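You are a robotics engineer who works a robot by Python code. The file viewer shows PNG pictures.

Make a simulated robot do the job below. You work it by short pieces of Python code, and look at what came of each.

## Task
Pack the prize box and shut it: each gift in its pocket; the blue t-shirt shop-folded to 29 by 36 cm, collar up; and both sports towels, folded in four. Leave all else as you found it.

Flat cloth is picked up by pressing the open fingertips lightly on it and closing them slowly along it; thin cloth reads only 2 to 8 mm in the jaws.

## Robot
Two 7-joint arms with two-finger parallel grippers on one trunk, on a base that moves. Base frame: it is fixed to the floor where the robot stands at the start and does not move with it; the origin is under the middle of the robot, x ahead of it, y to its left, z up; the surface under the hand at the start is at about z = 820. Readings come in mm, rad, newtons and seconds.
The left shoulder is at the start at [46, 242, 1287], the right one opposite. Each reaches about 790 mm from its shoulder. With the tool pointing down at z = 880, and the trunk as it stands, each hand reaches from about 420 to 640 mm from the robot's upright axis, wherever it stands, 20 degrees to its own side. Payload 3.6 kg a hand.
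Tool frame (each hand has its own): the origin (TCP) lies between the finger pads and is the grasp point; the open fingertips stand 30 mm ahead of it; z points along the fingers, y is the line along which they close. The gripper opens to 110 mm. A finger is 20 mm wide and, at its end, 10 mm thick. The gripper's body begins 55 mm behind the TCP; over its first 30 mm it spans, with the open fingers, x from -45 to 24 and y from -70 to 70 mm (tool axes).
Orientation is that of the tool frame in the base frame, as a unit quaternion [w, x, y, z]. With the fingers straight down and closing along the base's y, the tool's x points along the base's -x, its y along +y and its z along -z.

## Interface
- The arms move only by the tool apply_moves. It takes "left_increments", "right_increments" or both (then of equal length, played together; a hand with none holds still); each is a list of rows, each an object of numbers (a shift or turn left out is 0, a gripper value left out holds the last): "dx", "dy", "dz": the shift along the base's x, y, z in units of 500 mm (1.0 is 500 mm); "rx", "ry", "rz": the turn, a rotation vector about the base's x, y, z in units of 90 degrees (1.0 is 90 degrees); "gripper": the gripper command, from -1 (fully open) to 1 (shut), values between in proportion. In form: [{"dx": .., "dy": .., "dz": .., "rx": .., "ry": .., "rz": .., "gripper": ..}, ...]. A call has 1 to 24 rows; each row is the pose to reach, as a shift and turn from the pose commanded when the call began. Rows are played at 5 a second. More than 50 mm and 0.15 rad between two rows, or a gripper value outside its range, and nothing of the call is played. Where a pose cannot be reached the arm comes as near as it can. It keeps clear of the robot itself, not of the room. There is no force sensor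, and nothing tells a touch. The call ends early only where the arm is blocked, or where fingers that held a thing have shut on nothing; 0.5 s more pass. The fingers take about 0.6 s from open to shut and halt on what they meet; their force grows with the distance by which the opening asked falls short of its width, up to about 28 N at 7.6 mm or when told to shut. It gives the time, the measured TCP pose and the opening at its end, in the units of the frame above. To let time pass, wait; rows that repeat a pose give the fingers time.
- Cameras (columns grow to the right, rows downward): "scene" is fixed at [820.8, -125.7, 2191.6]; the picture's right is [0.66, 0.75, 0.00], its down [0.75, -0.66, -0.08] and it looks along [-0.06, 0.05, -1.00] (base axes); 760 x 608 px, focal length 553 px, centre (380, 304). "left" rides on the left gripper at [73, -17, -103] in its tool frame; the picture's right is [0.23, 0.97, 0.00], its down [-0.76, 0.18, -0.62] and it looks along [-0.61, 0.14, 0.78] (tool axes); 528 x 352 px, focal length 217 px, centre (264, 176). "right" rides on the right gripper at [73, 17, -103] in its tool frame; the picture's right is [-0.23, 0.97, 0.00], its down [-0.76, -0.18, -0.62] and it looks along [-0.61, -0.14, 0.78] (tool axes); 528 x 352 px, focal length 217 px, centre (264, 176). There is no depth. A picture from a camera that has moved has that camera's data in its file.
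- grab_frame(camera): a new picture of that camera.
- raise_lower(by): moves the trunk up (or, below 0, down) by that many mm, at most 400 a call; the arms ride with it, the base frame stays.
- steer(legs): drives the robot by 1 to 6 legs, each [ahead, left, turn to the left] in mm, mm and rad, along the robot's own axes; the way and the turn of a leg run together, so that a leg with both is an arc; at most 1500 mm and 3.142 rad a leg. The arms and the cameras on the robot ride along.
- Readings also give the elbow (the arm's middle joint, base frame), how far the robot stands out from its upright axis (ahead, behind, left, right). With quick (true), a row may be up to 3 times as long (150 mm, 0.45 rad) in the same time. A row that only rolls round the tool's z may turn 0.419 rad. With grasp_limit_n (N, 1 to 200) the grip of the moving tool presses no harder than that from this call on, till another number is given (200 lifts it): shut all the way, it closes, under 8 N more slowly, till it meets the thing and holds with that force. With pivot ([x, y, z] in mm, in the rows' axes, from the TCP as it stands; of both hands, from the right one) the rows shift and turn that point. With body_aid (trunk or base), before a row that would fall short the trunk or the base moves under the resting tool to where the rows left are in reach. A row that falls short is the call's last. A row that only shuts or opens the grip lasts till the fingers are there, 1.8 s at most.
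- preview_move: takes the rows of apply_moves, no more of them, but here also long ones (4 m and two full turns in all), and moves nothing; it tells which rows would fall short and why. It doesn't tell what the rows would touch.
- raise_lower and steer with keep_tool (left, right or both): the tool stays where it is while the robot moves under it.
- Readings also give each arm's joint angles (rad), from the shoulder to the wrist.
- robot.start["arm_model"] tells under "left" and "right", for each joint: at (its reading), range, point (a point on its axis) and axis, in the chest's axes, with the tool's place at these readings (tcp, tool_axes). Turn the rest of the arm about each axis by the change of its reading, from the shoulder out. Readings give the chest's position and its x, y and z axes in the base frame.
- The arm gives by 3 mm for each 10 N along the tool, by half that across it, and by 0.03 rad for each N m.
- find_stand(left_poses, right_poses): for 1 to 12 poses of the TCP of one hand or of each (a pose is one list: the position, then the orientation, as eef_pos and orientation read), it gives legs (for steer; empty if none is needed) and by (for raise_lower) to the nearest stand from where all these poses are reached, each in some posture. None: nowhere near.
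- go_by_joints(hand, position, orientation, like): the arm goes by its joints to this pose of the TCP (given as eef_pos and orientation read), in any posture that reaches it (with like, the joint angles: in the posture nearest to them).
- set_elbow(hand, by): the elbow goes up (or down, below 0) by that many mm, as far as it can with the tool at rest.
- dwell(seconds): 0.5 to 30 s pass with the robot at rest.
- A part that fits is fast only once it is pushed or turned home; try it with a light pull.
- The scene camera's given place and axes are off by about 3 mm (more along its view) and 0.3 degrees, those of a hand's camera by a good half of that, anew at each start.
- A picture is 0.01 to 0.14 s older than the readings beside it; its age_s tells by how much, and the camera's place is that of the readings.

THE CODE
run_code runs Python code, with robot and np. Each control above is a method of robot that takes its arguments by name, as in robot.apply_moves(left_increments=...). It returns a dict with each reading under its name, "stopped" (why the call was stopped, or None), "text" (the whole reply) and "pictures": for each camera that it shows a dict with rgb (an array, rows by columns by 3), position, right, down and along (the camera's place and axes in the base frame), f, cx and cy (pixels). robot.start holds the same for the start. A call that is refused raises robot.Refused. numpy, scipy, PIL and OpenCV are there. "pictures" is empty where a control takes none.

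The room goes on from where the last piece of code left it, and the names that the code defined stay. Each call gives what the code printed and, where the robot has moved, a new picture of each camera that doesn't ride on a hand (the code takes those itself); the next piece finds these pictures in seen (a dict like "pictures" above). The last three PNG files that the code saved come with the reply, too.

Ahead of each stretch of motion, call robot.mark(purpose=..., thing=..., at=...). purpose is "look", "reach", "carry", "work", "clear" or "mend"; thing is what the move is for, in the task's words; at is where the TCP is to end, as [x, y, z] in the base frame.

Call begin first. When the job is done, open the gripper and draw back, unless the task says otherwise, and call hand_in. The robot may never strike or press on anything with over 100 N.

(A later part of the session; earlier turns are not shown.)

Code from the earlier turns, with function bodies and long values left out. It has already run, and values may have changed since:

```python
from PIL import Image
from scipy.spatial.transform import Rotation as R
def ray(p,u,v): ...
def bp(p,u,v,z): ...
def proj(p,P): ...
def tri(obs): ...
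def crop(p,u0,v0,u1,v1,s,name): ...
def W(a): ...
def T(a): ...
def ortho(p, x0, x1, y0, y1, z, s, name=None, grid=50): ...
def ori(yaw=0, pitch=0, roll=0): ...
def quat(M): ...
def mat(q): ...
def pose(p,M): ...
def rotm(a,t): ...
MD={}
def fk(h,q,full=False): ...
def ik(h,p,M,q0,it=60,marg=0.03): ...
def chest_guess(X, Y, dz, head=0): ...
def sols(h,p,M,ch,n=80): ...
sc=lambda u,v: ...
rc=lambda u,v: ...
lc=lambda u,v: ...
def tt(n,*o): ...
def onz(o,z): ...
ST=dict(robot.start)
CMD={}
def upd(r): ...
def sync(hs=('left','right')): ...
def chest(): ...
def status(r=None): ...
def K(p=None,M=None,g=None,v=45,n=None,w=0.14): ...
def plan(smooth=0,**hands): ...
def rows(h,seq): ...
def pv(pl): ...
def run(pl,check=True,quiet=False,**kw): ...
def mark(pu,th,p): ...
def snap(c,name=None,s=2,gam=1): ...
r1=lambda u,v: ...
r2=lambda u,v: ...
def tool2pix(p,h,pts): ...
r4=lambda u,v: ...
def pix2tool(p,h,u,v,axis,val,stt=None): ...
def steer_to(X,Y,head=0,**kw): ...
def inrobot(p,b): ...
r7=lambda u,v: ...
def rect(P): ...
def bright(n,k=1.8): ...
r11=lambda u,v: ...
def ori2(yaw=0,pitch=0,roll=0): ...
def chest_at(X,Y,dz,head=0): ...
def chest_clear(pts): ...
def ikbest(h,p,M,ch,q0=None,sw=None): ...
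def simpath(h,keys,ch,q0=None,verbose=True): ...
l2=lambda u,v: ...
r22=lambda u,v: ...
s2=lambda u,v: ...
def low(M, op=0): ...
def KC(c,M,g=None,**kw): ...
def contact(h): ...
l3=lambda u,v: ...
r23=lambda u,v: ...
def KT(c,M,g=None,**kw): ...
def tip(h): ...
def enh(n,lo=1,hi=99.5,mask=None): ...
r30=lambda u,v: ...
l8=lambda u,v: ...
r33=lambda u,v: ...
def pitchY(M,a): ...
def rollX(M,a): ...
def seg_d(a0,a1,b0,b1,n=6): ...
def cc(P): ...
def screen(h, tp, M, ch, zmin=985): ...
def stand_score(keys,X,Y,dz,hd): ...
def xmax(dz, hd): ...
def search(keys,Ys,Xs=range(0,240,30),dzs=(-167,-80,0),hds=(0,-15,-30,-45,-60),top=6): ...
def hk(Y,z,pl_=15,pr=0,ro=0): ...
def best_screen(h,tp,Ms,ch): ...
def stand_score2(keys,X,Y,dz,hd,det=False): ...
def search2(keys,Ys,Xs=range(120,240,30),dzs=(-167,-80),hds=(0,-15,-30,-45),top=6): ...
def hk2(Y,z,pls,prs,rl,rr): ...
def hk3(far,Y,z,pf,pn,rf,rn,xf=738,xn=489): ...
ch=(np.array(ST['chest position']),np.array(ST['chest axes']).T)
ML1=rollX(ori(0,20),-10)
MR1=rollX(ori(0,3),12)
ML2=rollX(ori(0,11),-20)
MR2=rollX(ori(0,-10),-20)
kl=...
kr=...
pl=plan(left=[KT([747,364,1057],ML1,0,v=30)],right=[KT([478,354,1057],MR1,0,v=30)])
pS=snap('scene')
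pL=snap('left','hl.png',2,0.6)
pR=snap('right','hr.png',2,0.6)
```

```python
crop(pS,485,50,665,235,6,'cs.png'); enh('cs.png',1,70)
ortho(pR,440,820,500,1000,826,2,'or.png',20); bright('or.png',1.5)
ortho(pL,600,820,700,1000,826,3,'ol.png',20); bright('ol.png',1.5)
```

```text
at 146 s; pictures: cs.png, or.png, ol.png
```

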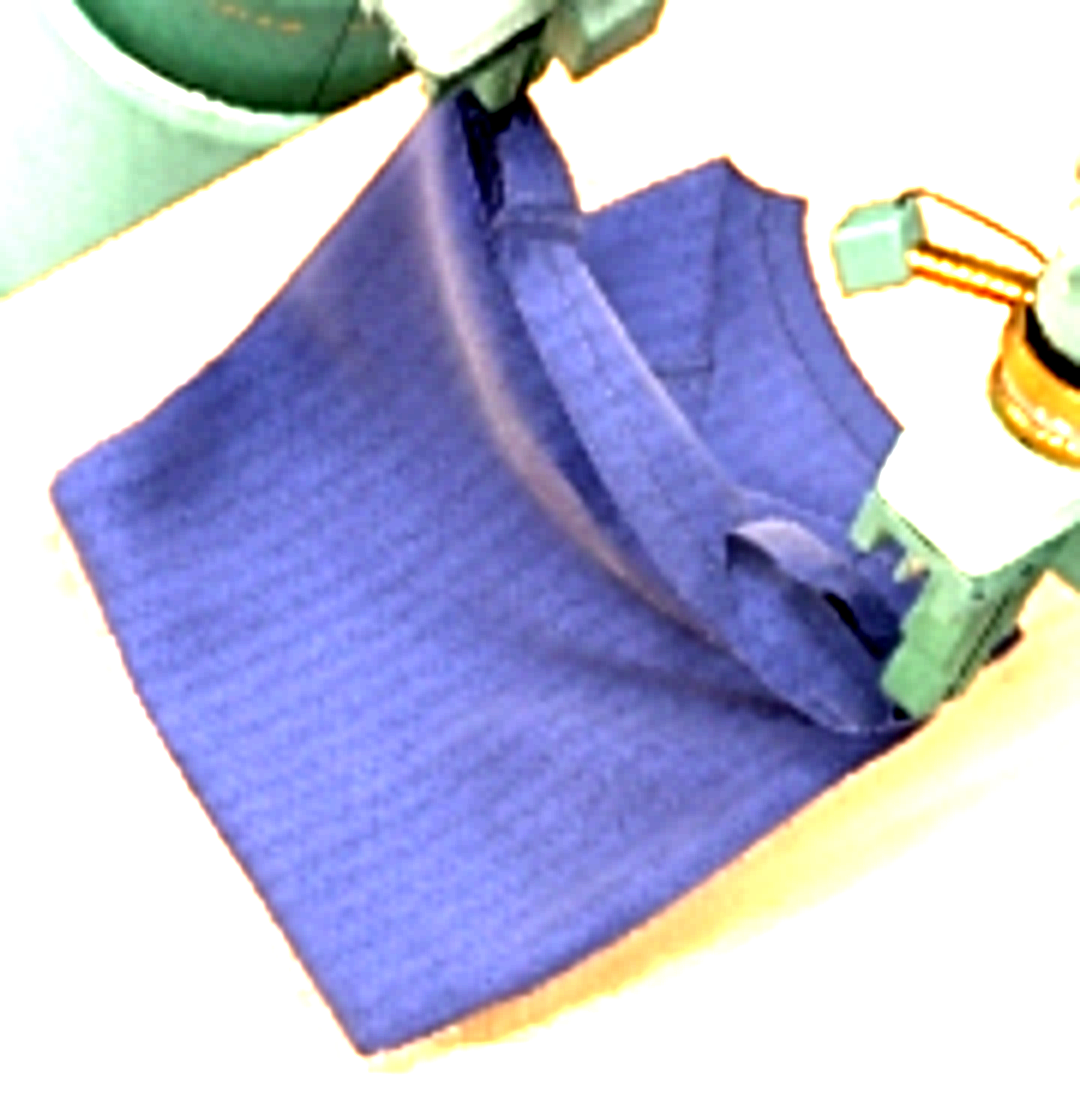

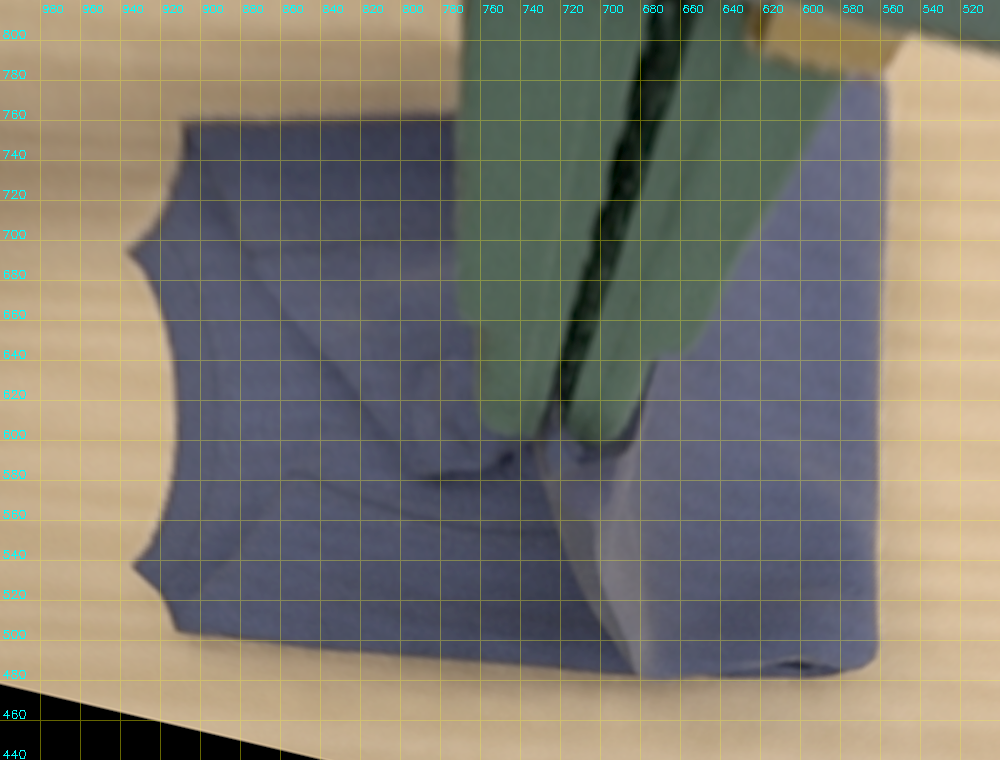

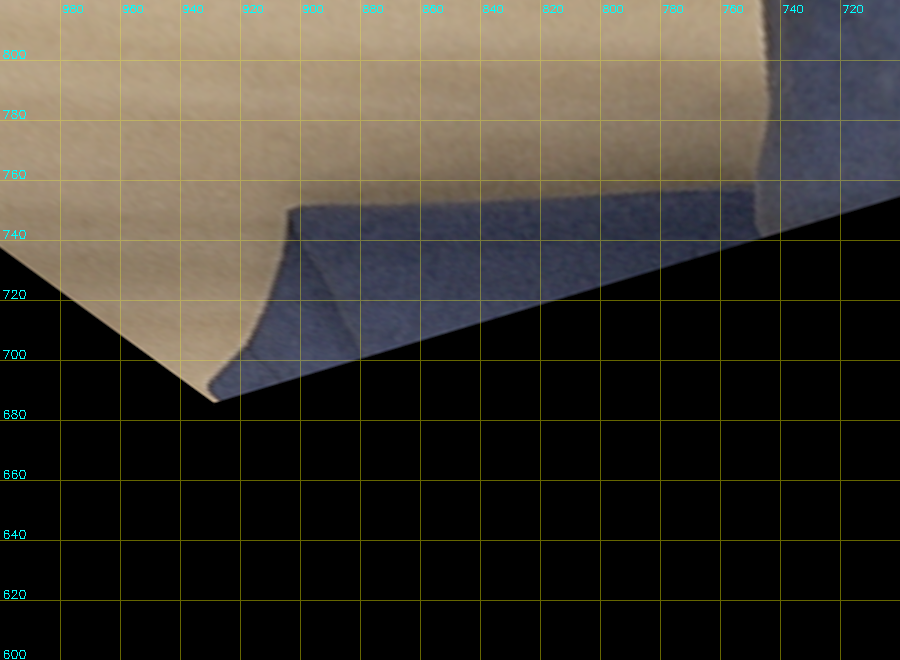

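```python
kl=[KT([760,720+62,995],rollX(ori(0,16),-14),0,v=30),KT([760,838,905],rollX(ori(0,12),-20),0,v=30),KT([760,858,848],ML2,0,v=22)]
kr=[KT([492,711+72,995],rollX(ori(0,-3),-3),0,v=30),KT([494,845,905],rollX(ori(0,-8),-16),0,v=30),KT([494,866,850],MR2,0,v=22)]
pl=plan(smooth=1,left=kl,right=kr)
run(pl)
pS=snap('scene'); ortho(pS,380,900,400,1100,830,1.6,'o1.png',50); bright('o1.png',1.4)
pL=snap('left','hl.png',2,0.6); pR=snap('right','hr.png',2,0.6)
```

```text
left T [753.3 868.  875.9] err [-1.  -0.1  0.2] rot 0.005 open 2.4 q 1.47 0.73 -1.38 1.82 1.59 -1.49 2.00 elb [ 670. 1217. 1047.]
right T [498.7 876.2 877.8] err [-0.5  0.1  0. ] rot 0.004 open 2.4 q 1.88 -0.21 -1.85 1.73 2.41 -1.98 2.13 elb [ 473.  670. 1141.]
t 148.7 base [181.3 977. ] head -25.5 chest [ 250.6  942.3 1123.1] pitch 12.2 [-236.0, 527.0]
at 149 s; pictures: scene, o1.png, hl.png, hr.png
```

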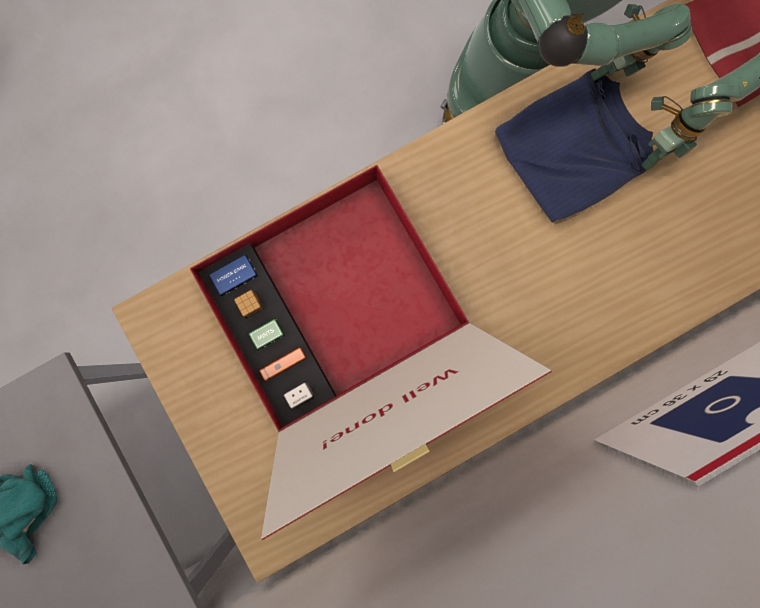

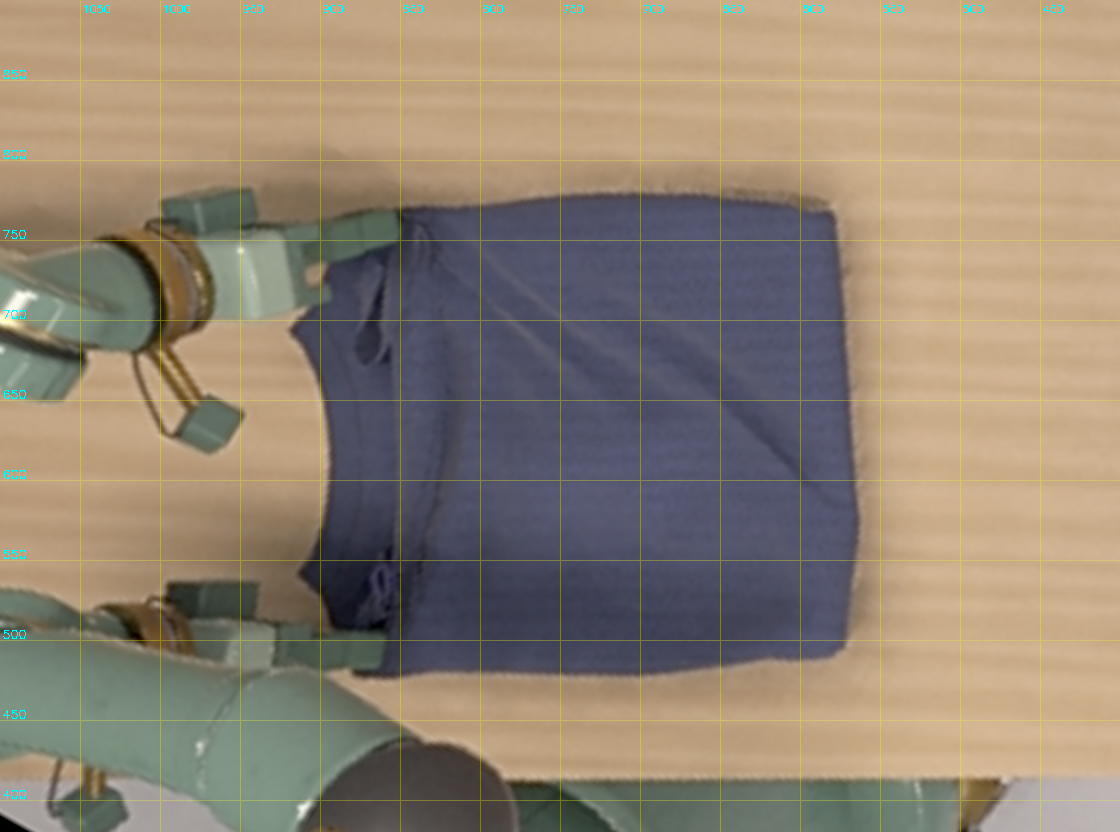

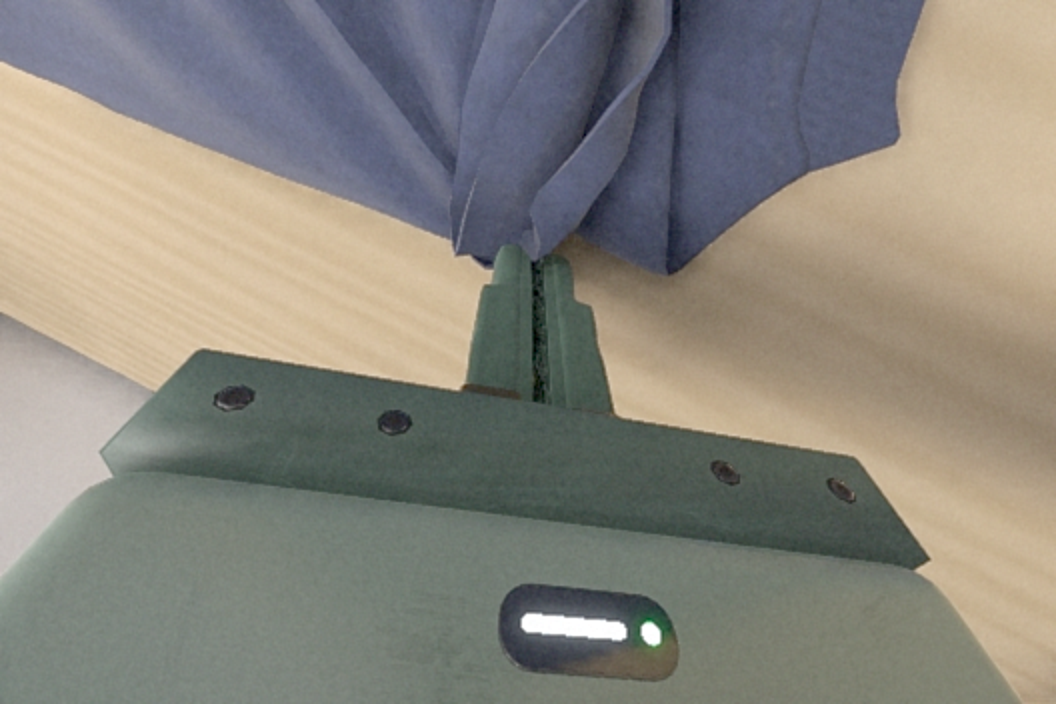

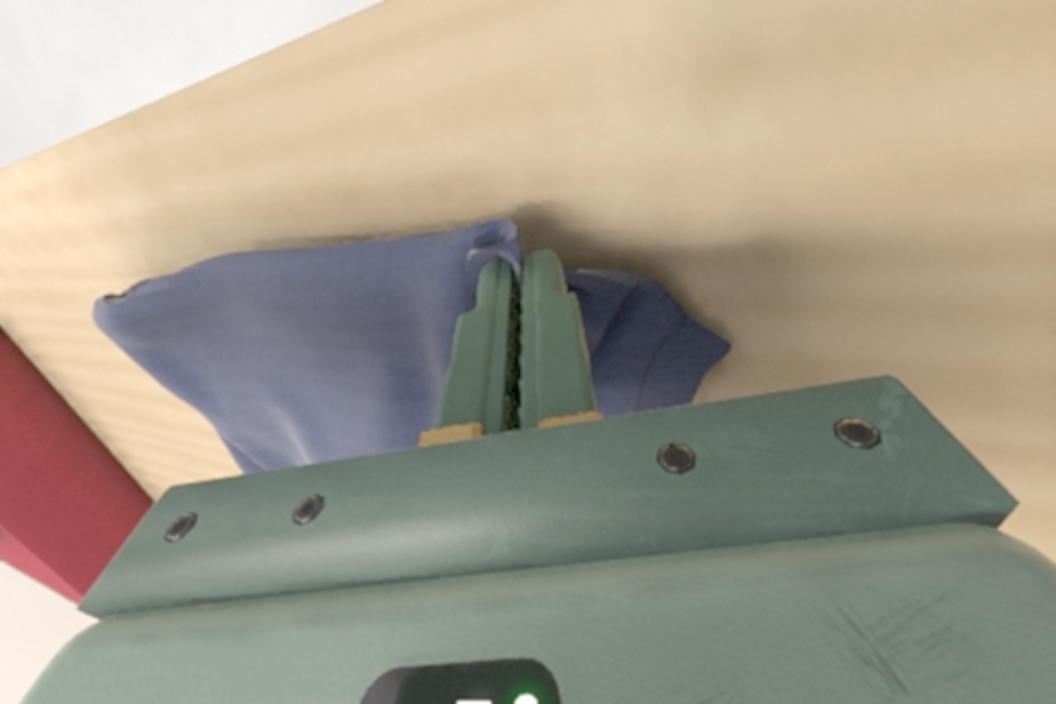

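```python
def kk(c,M): k=KT(c,M); return (k['p'],k['M'])
def rotZ(M,a): return R.from_euler('z',a,degrees=True).as_matrix()@M
for yl in (0,-180):
  for (Xs,Ys,hd) in ((185,760,-25),):
    print('==== left yaw',yl,Xs,Ys,hd)
    ch=chest_at(Xs,Ys,-167,hd); dY=Ys-977
    qs={}
    for h,x,yaw,pt in (('left',755,yl,5),('right',505,0,0)):
        t0=tip(h)+[Xs-181,dY,50]
        keys=[kk(t0,CMD[h][1])]
        if yaw: keys.append(kk((t0+[x,590,880])/2,ori(-90,5)))
        keys+=[kk([x,590,880],ori(yaw,pt,-10)),kk([x,590,832],ori(yaw,pt,-10)),kk([x,640,1040],ori(yaw,pt+5,0))]
        w,c,out=simpath(h,keys,ch,np.array(ST[h+'_joint angles'])); qs[h]=out[-1][0]
    ch2=chest_at(Xs,Ys,110,hd)
    for h,x,yaw,pt,sg in (('left',755,yl,10,1),('right',505,0,5,-1)):
        keys=[kk([x,640,1317],ori(yaw,pt,0))]
        c0=np.array([630,640,1317.]); c1=np.array([Xs,Ys,0])+R.from_euler('z',hd,degrees=True).apply([480,0,1317])
        for s in (0.5,1):
            a=(90+hd)*s; c=c0+(c1-c0)*s+sg*125*np.array([np.cos(np.radians(a)),np.sin(np.radians(a)),0])
            keys.append(kk(c,rotZ(ori(yaw,pt*(1-s),-20*s*-1),a)))
        w,c,out=simpath(h,keys,ch2,qs[h]); qs[h]=out[-1][0]
    ch3=chest_at(240,80,110,0)
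    for h,yaw,sg in (('left',yl+90,1),('right',90,-1)):
        y=80+sg*125
        keys=[kk([720,y,1317],ori(yaw,20)),kk([855,y,1200],ori(yaw,30)),kk([680,y,1020],ori(yaw,15)),kk([510,y,855],ori(yaw,0)),kk([500,y,960],ori(yaw,0))]
        w,c,out=simpath(h,keys,ch3,qs[h])
print(MD['left']['rg'])
```

```text
==== left yaw 0 185 760 -25
l [757. 651. 926.] ep 0 er 0.00 q 1.58 0.72 -1.35 1.83 1.73 -1.59 2.04 elb [ 678. 1000. 1071.] chest 245
l [752. 595. 909.] ep 0 er 0.00 q 1.65 0.44 -1.44 1.51 1.91 -1.75 2.04 elb [ 685.  913. 1081.] chest 262
l [752. 595. 861.] ep 0 er 0.00 q 1.55 0.43 -1.45 1.49 1.79 -1.67 1.99 elb [ 680.  912. 1053.] chest 260
l [ 750.  640. 1070.] ep 0 er 0.00 q 2.06 0.46 -1.53 1.52 2.39 -2.16 2.25 elb [ 676.  921. 1199.] chest 245
r [503. 659. 928.] ep 0 er 0.00 q 2.01 -0.18 -1.78 1.76 2.56 -2.03 2.14 elb [ 473.  451. 1180.] chest 25
r [505. 595. 910.] ep 0 er 0.00 q 1.88 0.16 -1.72 2.06 2.19 -1.92 2.08 elb [ 443.  349. 1143.] chest 47
r [505. 595. 862.] ep 0 er 0.00 q 1.76 0.15 -1.78 2.04 2.04 -1.90 2.07 elb [ 445.  350. 1104.] chest 59
r [ 502.  640. 1070.] ep 0 er 0.00 q 2.17 0.16 -1.42 2.00 2.54 -1.93 2.06 elb [ 421.  358. 1240.] chest 15
l [ 750.  640. 1347.] ep 0 er 0.00 q 1.77 0.26 -1.51 1.02 2.27 -2.14 1.93 elb [ 593.  894. 1469.] chest 275
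l [ 731.  660. 1346.] ep 0 er 0.00 q 1.87 0.14 -1.77 0.80 2.71 -2.37 2.52 elb [ 576.  862. 1491.] chest 271
l [ 682.  666. 1345.] ep 28 er 0.15 q 1.91 0.31 -1.89 1.11 2.83 -2.08 2.97 elb [ 590.  915. 1499.] chest 280
r [ 502.  640. 1347.] ep 0 er 0.00 q 1.89 0.18 -1.49 1.76 2.49 -1.96 1.81 elb [ 349.  387. 1505.] chest 102
r [ 521.  526. 1347.] ep 0 er 0.00 q 1.67 0.42 -1.31 1.60 2.67 -2.24 1.07 elb [ 318.  321. 1444.] chest 196
r [ 576.  440. 1345.] ep 29 er 0.11 q 1.85 0.29 -1.78 0.99 2.83 -2.22 -0.05 elb [ 336.  355. 1484.] chest 284
l [ 710.  205. 1345.] ep 0 er 0.00 q 2.41 0.36 -2.32 1.76 2.34 -1.17 2.97 elb [ 463.  412. 1613.] chest 233
l [ 840.  205. 1226.] ep 0 er 0.00 q 2.00 0.21 -2.39 1.34 1.94 -0.86 2.90 elb [ 540.  368. 1514.] chest 255
l [ 672.  205. 1049.] ep 24 er 0.12 q 1.81 0.22 -2.54 1.62 1.88 -0.68 2.97 elb [ 556.  374. 1456.] chest 227
l [510. 205. 885.] ep 37 er 0.18 q 1.32 0.21 -2.54 1.50 1.75 -0.62 2.97 elb [ 548.  371. 1307.] chest 201
l [500. 205. 990.] ep 44 er 0.23 q 1.66 0.30 -2.54 1.85 1.90 -0.69 2.97 elb [ 557.  397. 1408.] chest 177
r [ 710.  -45. 1345.] ep 0 er 0.00 q 1.97 0.55 -1.72 1.76 2.15 -1.74 0.16 elb [ 510. -301. 1511.] chest 237
r [ 840.  -45. 1226.] ep 0 er 0.00 q 1.61 0.41 -1.71 1.34 1.60 -1.40 -0.13 elb [ 550. -258. 1415.] chest 267
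r [ 672.  -45. 1049.] ep 0 er 0.00 q 1.37 0.53 -1.89 1.78 1.43 -1.37 0.24 elb [ 529. -296. 1341.] chest 197
r [510. -45. 885.] ep 0 er 0.00 q 1.00 0.48 -2.04 1.75 1.20 -1.22 0.35 elb [ 492. -283. 1238.] chest 143
r [500. -45. 990.] ep 0 er 0.00 q 1.21 0.58 -2.01 2.10 1.39 -1.43 0.54 elb [ 509. -310. 1297.] chest 95
==== left yaw -180 185 760 -25
l [757. 651. 926.] ep 0 er 0.00 q 1.58 0.72 -1.35 1.83 1.73 -1.59 2.04 elb [ 678. 1000. 1071.] chest 245
l [756. 615. 919.] ep 0 er 0.00 q 1.63 0.39 -1.37 1.45 2.03 -2.07 0.59 elb [ 683.  898. 1078.] chest 260
l [752. 595. 909.] ep 0 er 0.00 q 1.41 0.37 -1.08 1.51 1.83 -2.09 -1.01 elb [ 670.  899. 1020.] chest 251
l [752. 595. 861.] ep 0 er 0.00 q 1.31 0.36 -1.07 1.49 1.69 -2.00 -1.10 elb [659. 901. 991.] chest 247
l [ 750.  640. 1070.] ep 0 er 0.00 q 1.89 0.43 -1.27 1.52 2.42 -2.46 -0.70 elb [ 684.  910. 1157.] chest 265
r [503. 659. 928.] ep 0 er 0.00 q 2.01 -0.18 -1.78 1.76 2.56 -2.03 2.14 elb [ 473.  451. 1180.] chest 25
r [505. 595. 910.] ep 0 er 0.00 q 1.88 0.16 -1.72 2.06 2.19 -1.92 2.08 elb [ 443.  349. 1143.] chest 47
r [505. 595. 862.] ep 0 er 0.00 q 1.76 0.15 -1.78 2.04 2.04 -1.90 2.07 elb [ 445.  350. 1104.] chest 59
r [ 502.  640. 1070.] ep 0 er 0.00 q 2.17 0.16 -1.42 2.00 2.54 -1.93 2.06 elb [ 421.  358. 1240.] chest 15
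l [ 750.  640. 1347.] ep 0 er 0.00 q 1.60 0.22 -1.15 1.02 2.15 -2.45 -1.05 elb [ 597.  881. 1427.] chest 268
l [ 731.  660. 1346.] ep 0 er 0.00 q 1.77 0.15 -1.51 0.80 2.64 -2.59 -0.45 elb [ 583.  861. 1468.] chest 270
l [ 682.  666. 1345.] ep 33 er 0.15 q 1.66 0.27 -1.31 0.92 2.83 -2.72 0.36 elb [ 599.  895. 1441.] chest 283
r [ 502.  640. 1347.] ep 0 er 0.00 q 1.89 0.18 -1.49 1.76 2.49 -1.96 1.81 elb [ 349.  387. 1505.] chest 102
r [ 521.  526. 1347.] ep 0 er 0.00 q 1.67 0.42 -1.31 1.60 2.67 -2.24 1.07 elb [ 318.  321. 1444.] chest 196
r [ 576.  440. 1345.] ep 29 er 0.11 q 1.85 0.29 -1.78 0.99 2.83 -2.22 -0.05 elb [ 336.  355. 1484.] chest 284
l [ 710.  205. 1345.] ep 0 er 0.00 q 1.47 0.47 -1.06 1.76 2.21 -2.49 0.54 elb [ 543.  441. 1390.] chest 236
l [ 840.  205. 1226.] ep 0 er 0.00 q 1.06 0.21 -0.75 1.34 1.19 -2.02 -0.25 elb [ 536.  367. 1273.] chest 232
l [ 672.  205. 1049.] ep 0 er 0.00 q 0.58 0.38 -0.84 1.78 1.24 -2.13 0.04 elb [ 438.  417. 1165.] chest 179
l [510. 205. 885.] ep 0 er 0.00 q 0.22 0.44 -1.00 1.75 1.02 -1.83 -0.03 elb [ 338.  433. 1119.] chest 134
l [500. 205. 990.] ep 0 er 0.00 q 0.26 0.49 -0.93 2.10 1.39 -2.32 0.35 elb [ 350.  448. 1129.] chest 95
r [ 710.  -45. 1345.] ep 0 er 0.00 q 1.97 0.55 -1.72 1.76 2.15 -1.74 0.16 elb [ 510. -301. 1511.] chest 237
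r [ 840.  -45. 1226.] ep 0 er 0.00 q 1.61 0.41 -1.71 1.34 1.60 -1.40 -0.13 elb [ 550. -258. 1415.] chest 267
r [ 672.  -45. 1049.] ep 0 er 0.00 q 1.37 0.53 -1.89 1.78 1.43 -1.37 0.24 elb [ 529. -296. 1341.] chest 197
r [510. -45. 885.] ep 0 er 0.00 q 1.00 0.48 -2.04 1.75 1.20 -1.22 0.35 elb [ 492. -283. 1238.] chest 143
r [500. -45. 990.] ep 0 er 0.00 q 1.21 0.58 -2.01 2.10 1.39 -1.43 0.54 elb [ 509. -310. 1297.] chest 95
[[-1.2  3. ]
 [-0.4  2.6]
 [-2.6  2.6]
 [ 0.   2.5]
 [-2.9  2.9]
 [-2.9  2.9]
 [-3.   3. ]]
at 149 s; pictures: none, as the robot has not moved
```

```python
mark('clear','blue t-shirt',[760,880,940])
kl=[KT([760,866,848],ML2,18,n=3),KT([760,884,858],ML2,20,v=20),KT([758,880,915],ori(-20,8,-8),36,v=30)]
kr=[KT([494,874,850],MR2,18,n=3),KT([494,890,860],MR2,20,v=20),KT([500,880,915],rollX(ori(0,-6),-6),36,v=30)]
pl=plan(left=kl,right=kr)
run(pl)
pS=snap('scene'); ortho(pS,380,900,400,1100,830,1.6,'o1.png',50); bright('o1.png',1.4)
pL=snap('left','hl.png',2,0.6); pR=snap('right','hr.png',2,0.6)
```

```text
left T [753.7 883.8 945. ] err [-0.1 -0.3  0.6] rot 0.002 open 36.5 q 1.70 0.67 -1.42 1.75 1.98 -1.85 1.76 elb [ 682. 1195. 1102.]
right T [503.  883.2 944.9] err [-0.1  0.1  0.2] rot 0.008 open 36.2 q 1.92 -0.04 -1.63 1.87 2.39 -1.93 2.08 elb [ 460.  621. 1160.]
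t 151.4 base [181.3 977. ] head -25.5 chest [ 251.1  942.4 1123.1] pitch 12.2 [-236.0, 527.0]
at 151 s; pictures: scene, o1.png, hl.png, hr.png
```

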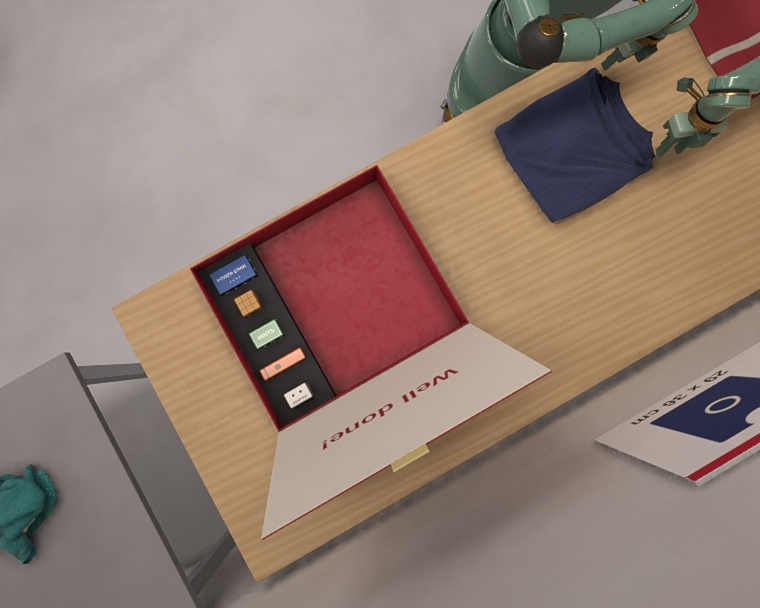

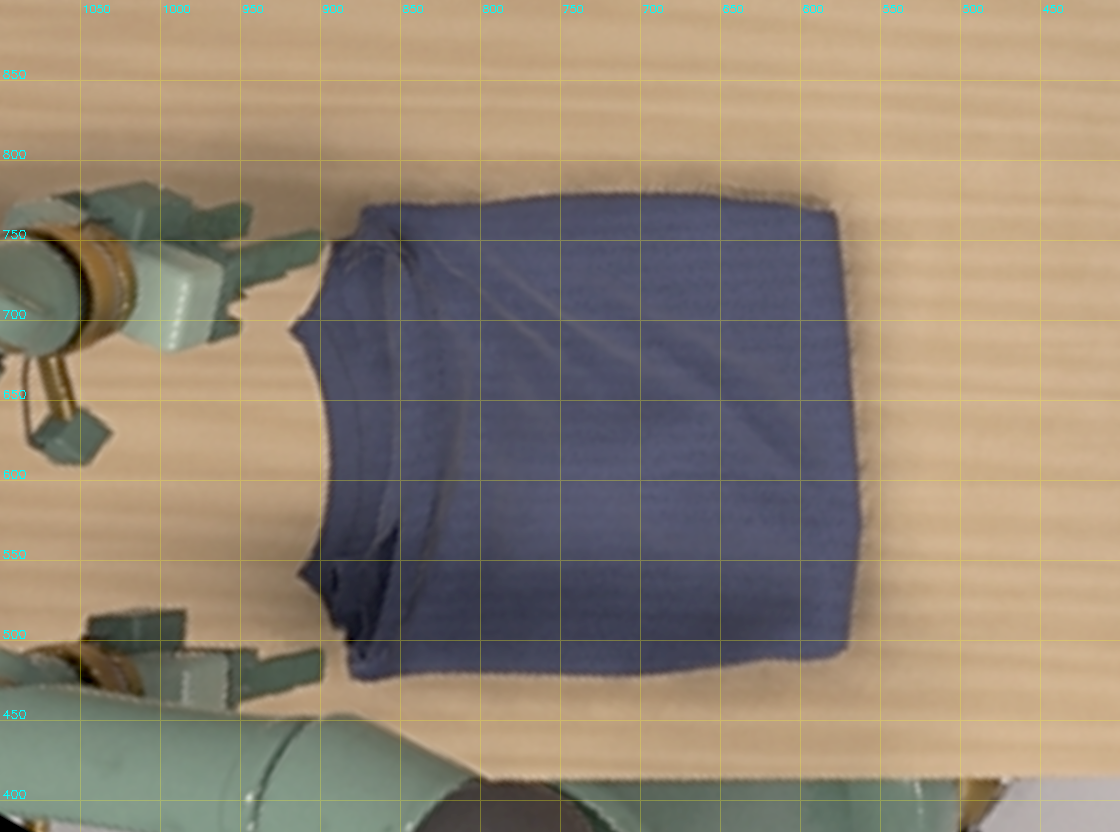

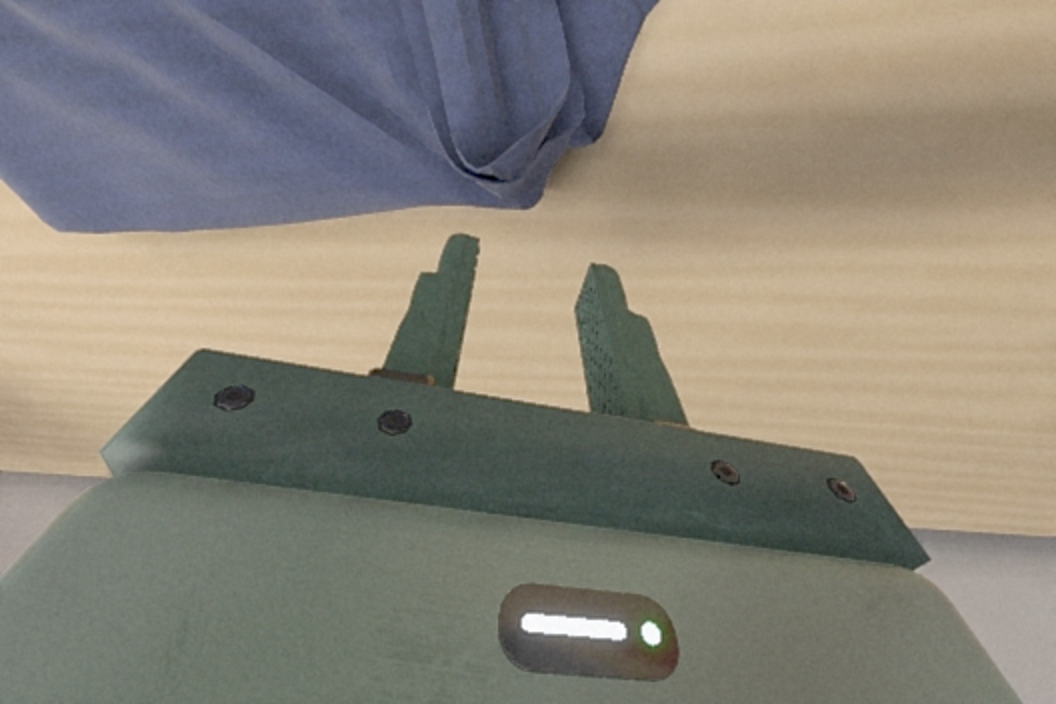

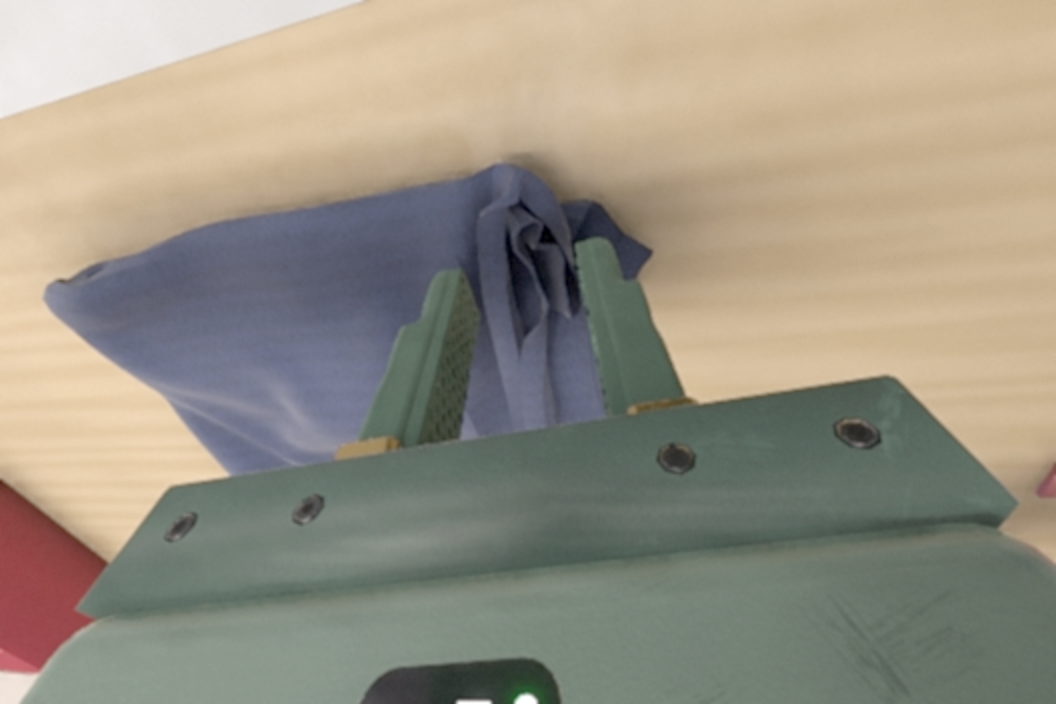

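```python
mark('reach','blue t-shirt (fold end)',[750,600,860])
r=steer_to(186,780,-25)
MLp=ori(-180,5,6); MRp=ori(0,0,6)
tl=tip('left'); 
pl=plan(left=[KT((tl+[750,598,895])/2,ori(-100,6,0),36,w=0.27),KT([750,598,895],MLp,36,w=0.27)],right=[KT((tip('right')+[510,592,895])/2,ori(0,-3,0),36),KT([510,592,895],MRp,36)])
print(len(pl['left']))
run(pl,quick=True)
pL=snap('left','hl.png',2,0.6); pR=snap('right','hr.png',2,0.6)
a=ortho(pL,680,820,520,660,832,4,'ol.png',20); b=ortho(pR,440,580,520,660,832,4,'or.png',20)
im=np.hstack([np.array(Image.open('ol.png')),np.array(Image.open('or.png'))]); Image.fromarray(np.clip(im*1.5,0,255).astype(np.uint8)).save('olr.png')
pL=snap('left','hl.png',2,0.6); pR=snap('right','hr.png',2,0.6)
print(tip('left'),tip('right'))
```

```text
left T [758.4 692.3 944.5] err [0. 0. 0.] rot 0.000 open 36.5 q 1.70 0.67 -1.42 1.75 1.98 -1.85 1.76 elb [ 685. 1003. 1102.]
right T [508.2 689.3 944.5] err [0. 0. 0.] rot 0.000 open 36.2 q 1.92 -0.04 -1.63 1.87 2.40 -1.93 2.08 elb [ 467.  428. 1160.]
t 153.5 base [189.3 779.8] head -24.9 chest [ 256.   746.9 1123.2] pitch 12.2 [-236.0, 527.0]
12
left T [747.3 595.8 924.6] err [-0.1  0.9 -0.1] rot 0.004 open 36.5 q 1.52 0.16 -1.15 1.24 2.06 -2.48 -0.79 elb [ 661.  851. 1050.]
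right T [509.1 589.5 925.4] err [-0.9  0.6  0.6] rot 0.002 open 36.2 q 1.72 0.42 -1.52 2.13 2.15 -1.84 1.86 elb [ 397.  304. 1101.]
t 157.0 base [189.3 780.1] head -24.9 chest [ 256.1  747.4 1122.6] pitch 12.2 [-236.0, 527.0]
[749.8 598.9 894.9] [509.2 592.6 895.6]
at 157 s; pictures: scene, olr.png, hl.png, hr.png
```

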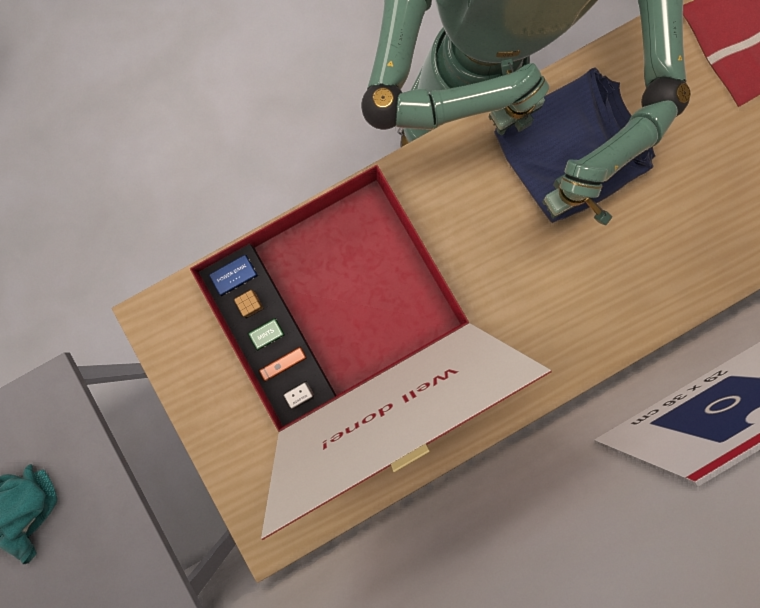

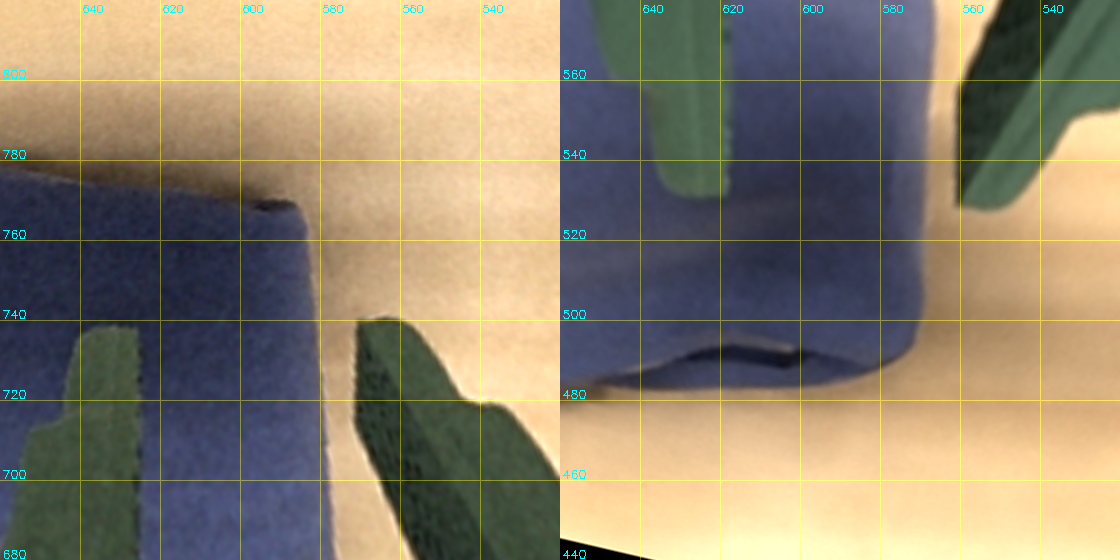

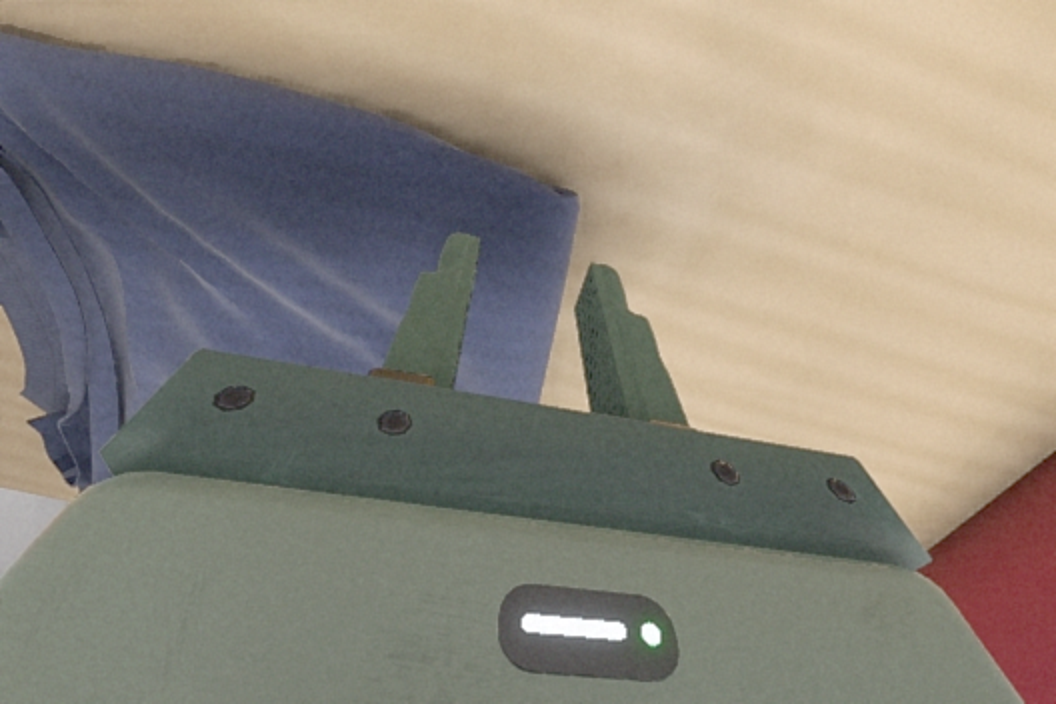

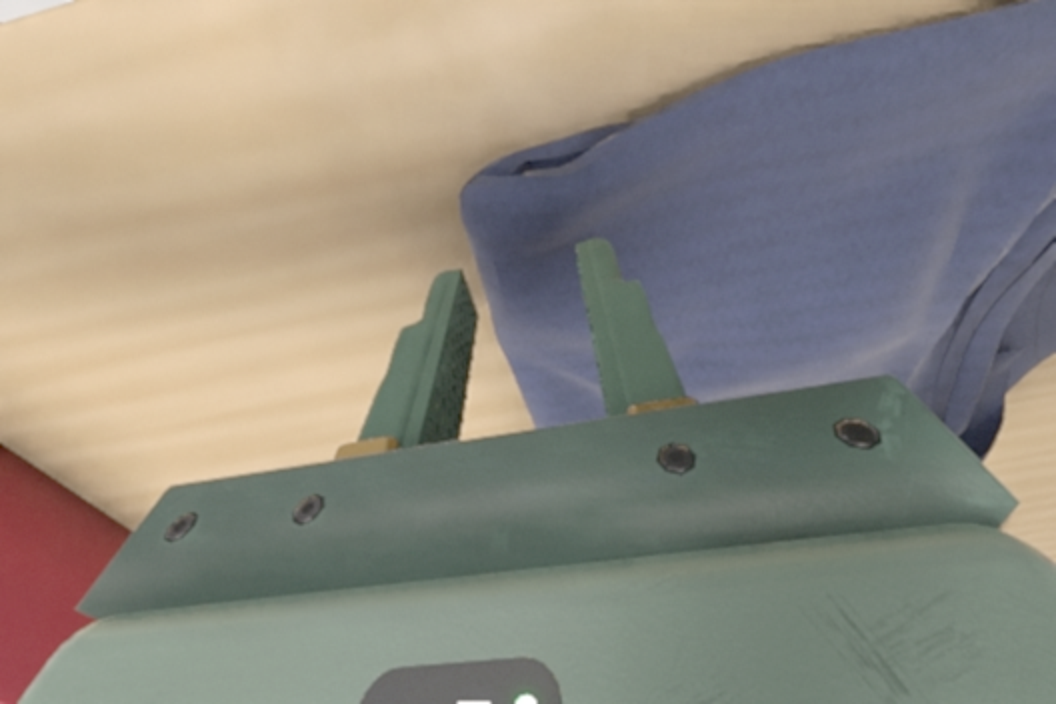

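```python
pl=plan(left=[KT([738,596,850],MLp,36),KT([738,596,826.8],MLp,36,n=2)],right=[KT([520,585,850],MRp,36),KT([520,585,827.5],MRp,36,n=2)])
run(pl)
print(tip('left'),tip('right'))
pL=snap('left','hl.png',2,0.6); pR=snap('right','hr.png',2,0.6)
```

```text
left T [735.  593.2 858. ] err [-0.3  0.4  1.5] rot 0.004 open 36.7 q 1.37 0.14 -1.14 1.25 1.83 -2.35 -0.89 elb [ 647.  851. 1005.]
right T [519.4 583.  859.8] err [-0.6  1.2  2.5] rot 0.003 open 35.9 q 1.55 0.43 -1.57 2.07 1.94 -1.79 1.76 elb [ 388.  305. 1052.]
t 158.2 base [189.3 780.1] head -24.9 chest [ 255.3  747.6 1122.7] pitch 12.2 [-236.0, 527.0]
[737.5 596.4 828.3] [519.5 586.2 830. ]
at 158 s; pictures: scene, hl.png, hr.png
```

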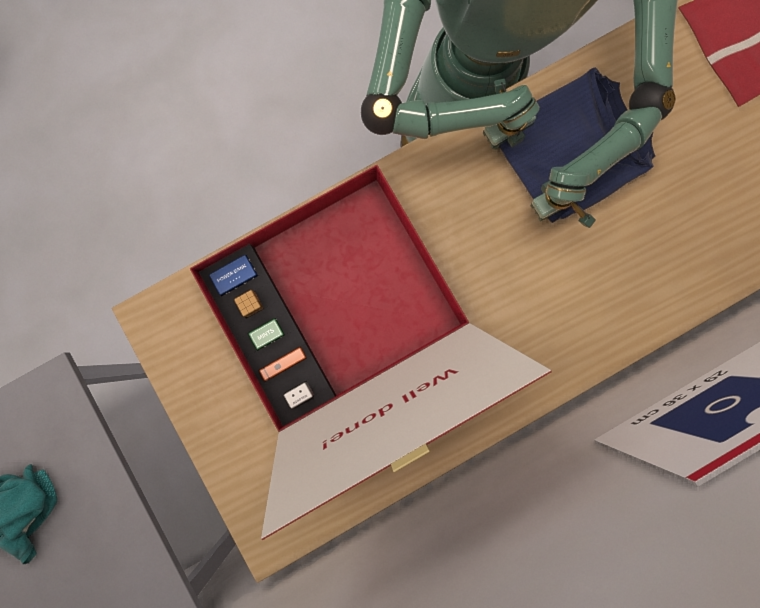

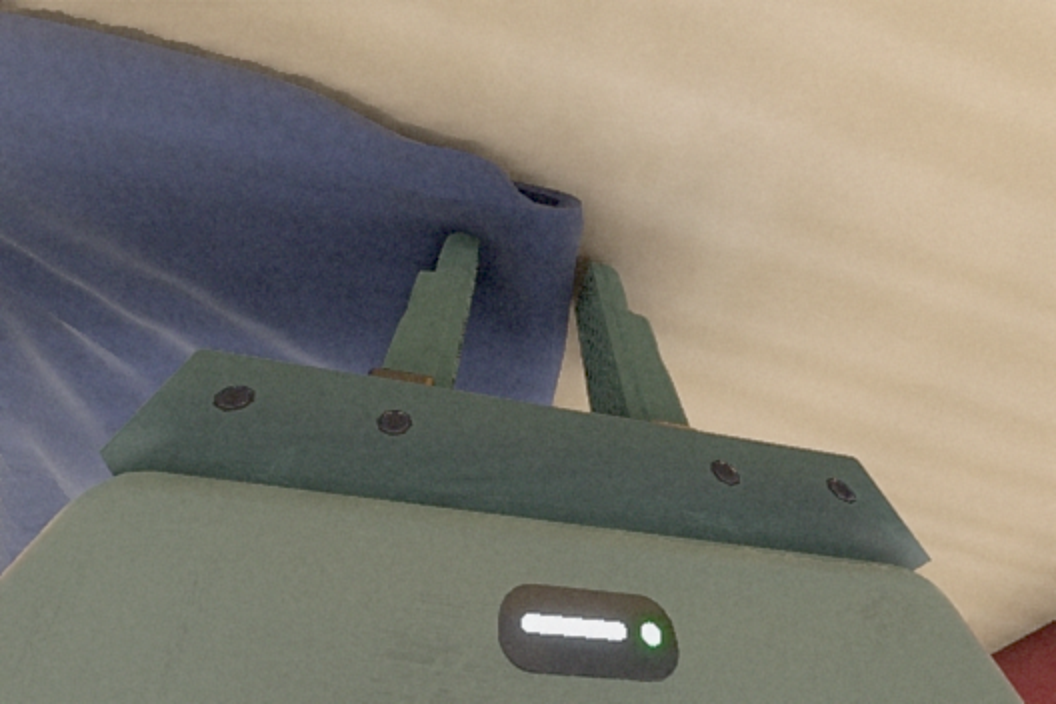

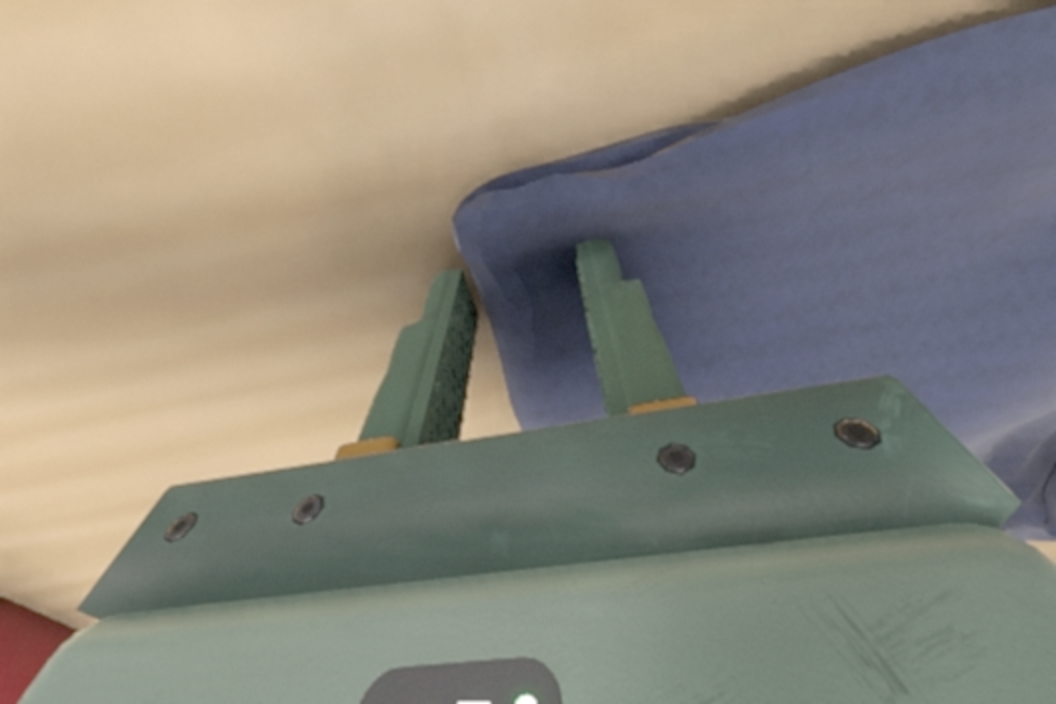

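```python
def runq(pl,**kw):
    try: return run(pl,**kw)
    except RuntimeError as e:
        if 'preview' in str(e): raise
        print('stopped early')
pl=plan(left=[KT([738,610,827.3],MLp,6,n=8),K(g=0,n=3)],right=[KT([520,599,828.7],MRp,6,n=8),K(g=0,n=3)])
runq(pl)
pL=snap('left','hl.png',2,0.6); pR=snap('right','hr.png',2,0.6)
```

```text
left T [734.6 606.8 859.7] err [-0.8 -0.   2.7] rot 0.008 open 7.8 q 1.35 0.19 -1.12 1.32 1.85 -2.38 -0.86 elb [ 650.  866. 1000.]
right T [520.2 595.2 862.2] err [ 0.2 -0.7  3.7] rot 0.005 open 8.9 q 1.55 0.39 -1.57 2.06 1.94 -1.81 1.79 elb [ 396.  314. 1050.]
t 160.6 base [189.2 780.1] head -24.9 chest [ 254.9  747.4 1123.1] pitch 12.1 [-236.0, 527.0]
at 161 s; pictures: scene, hl.png, hr.png
```

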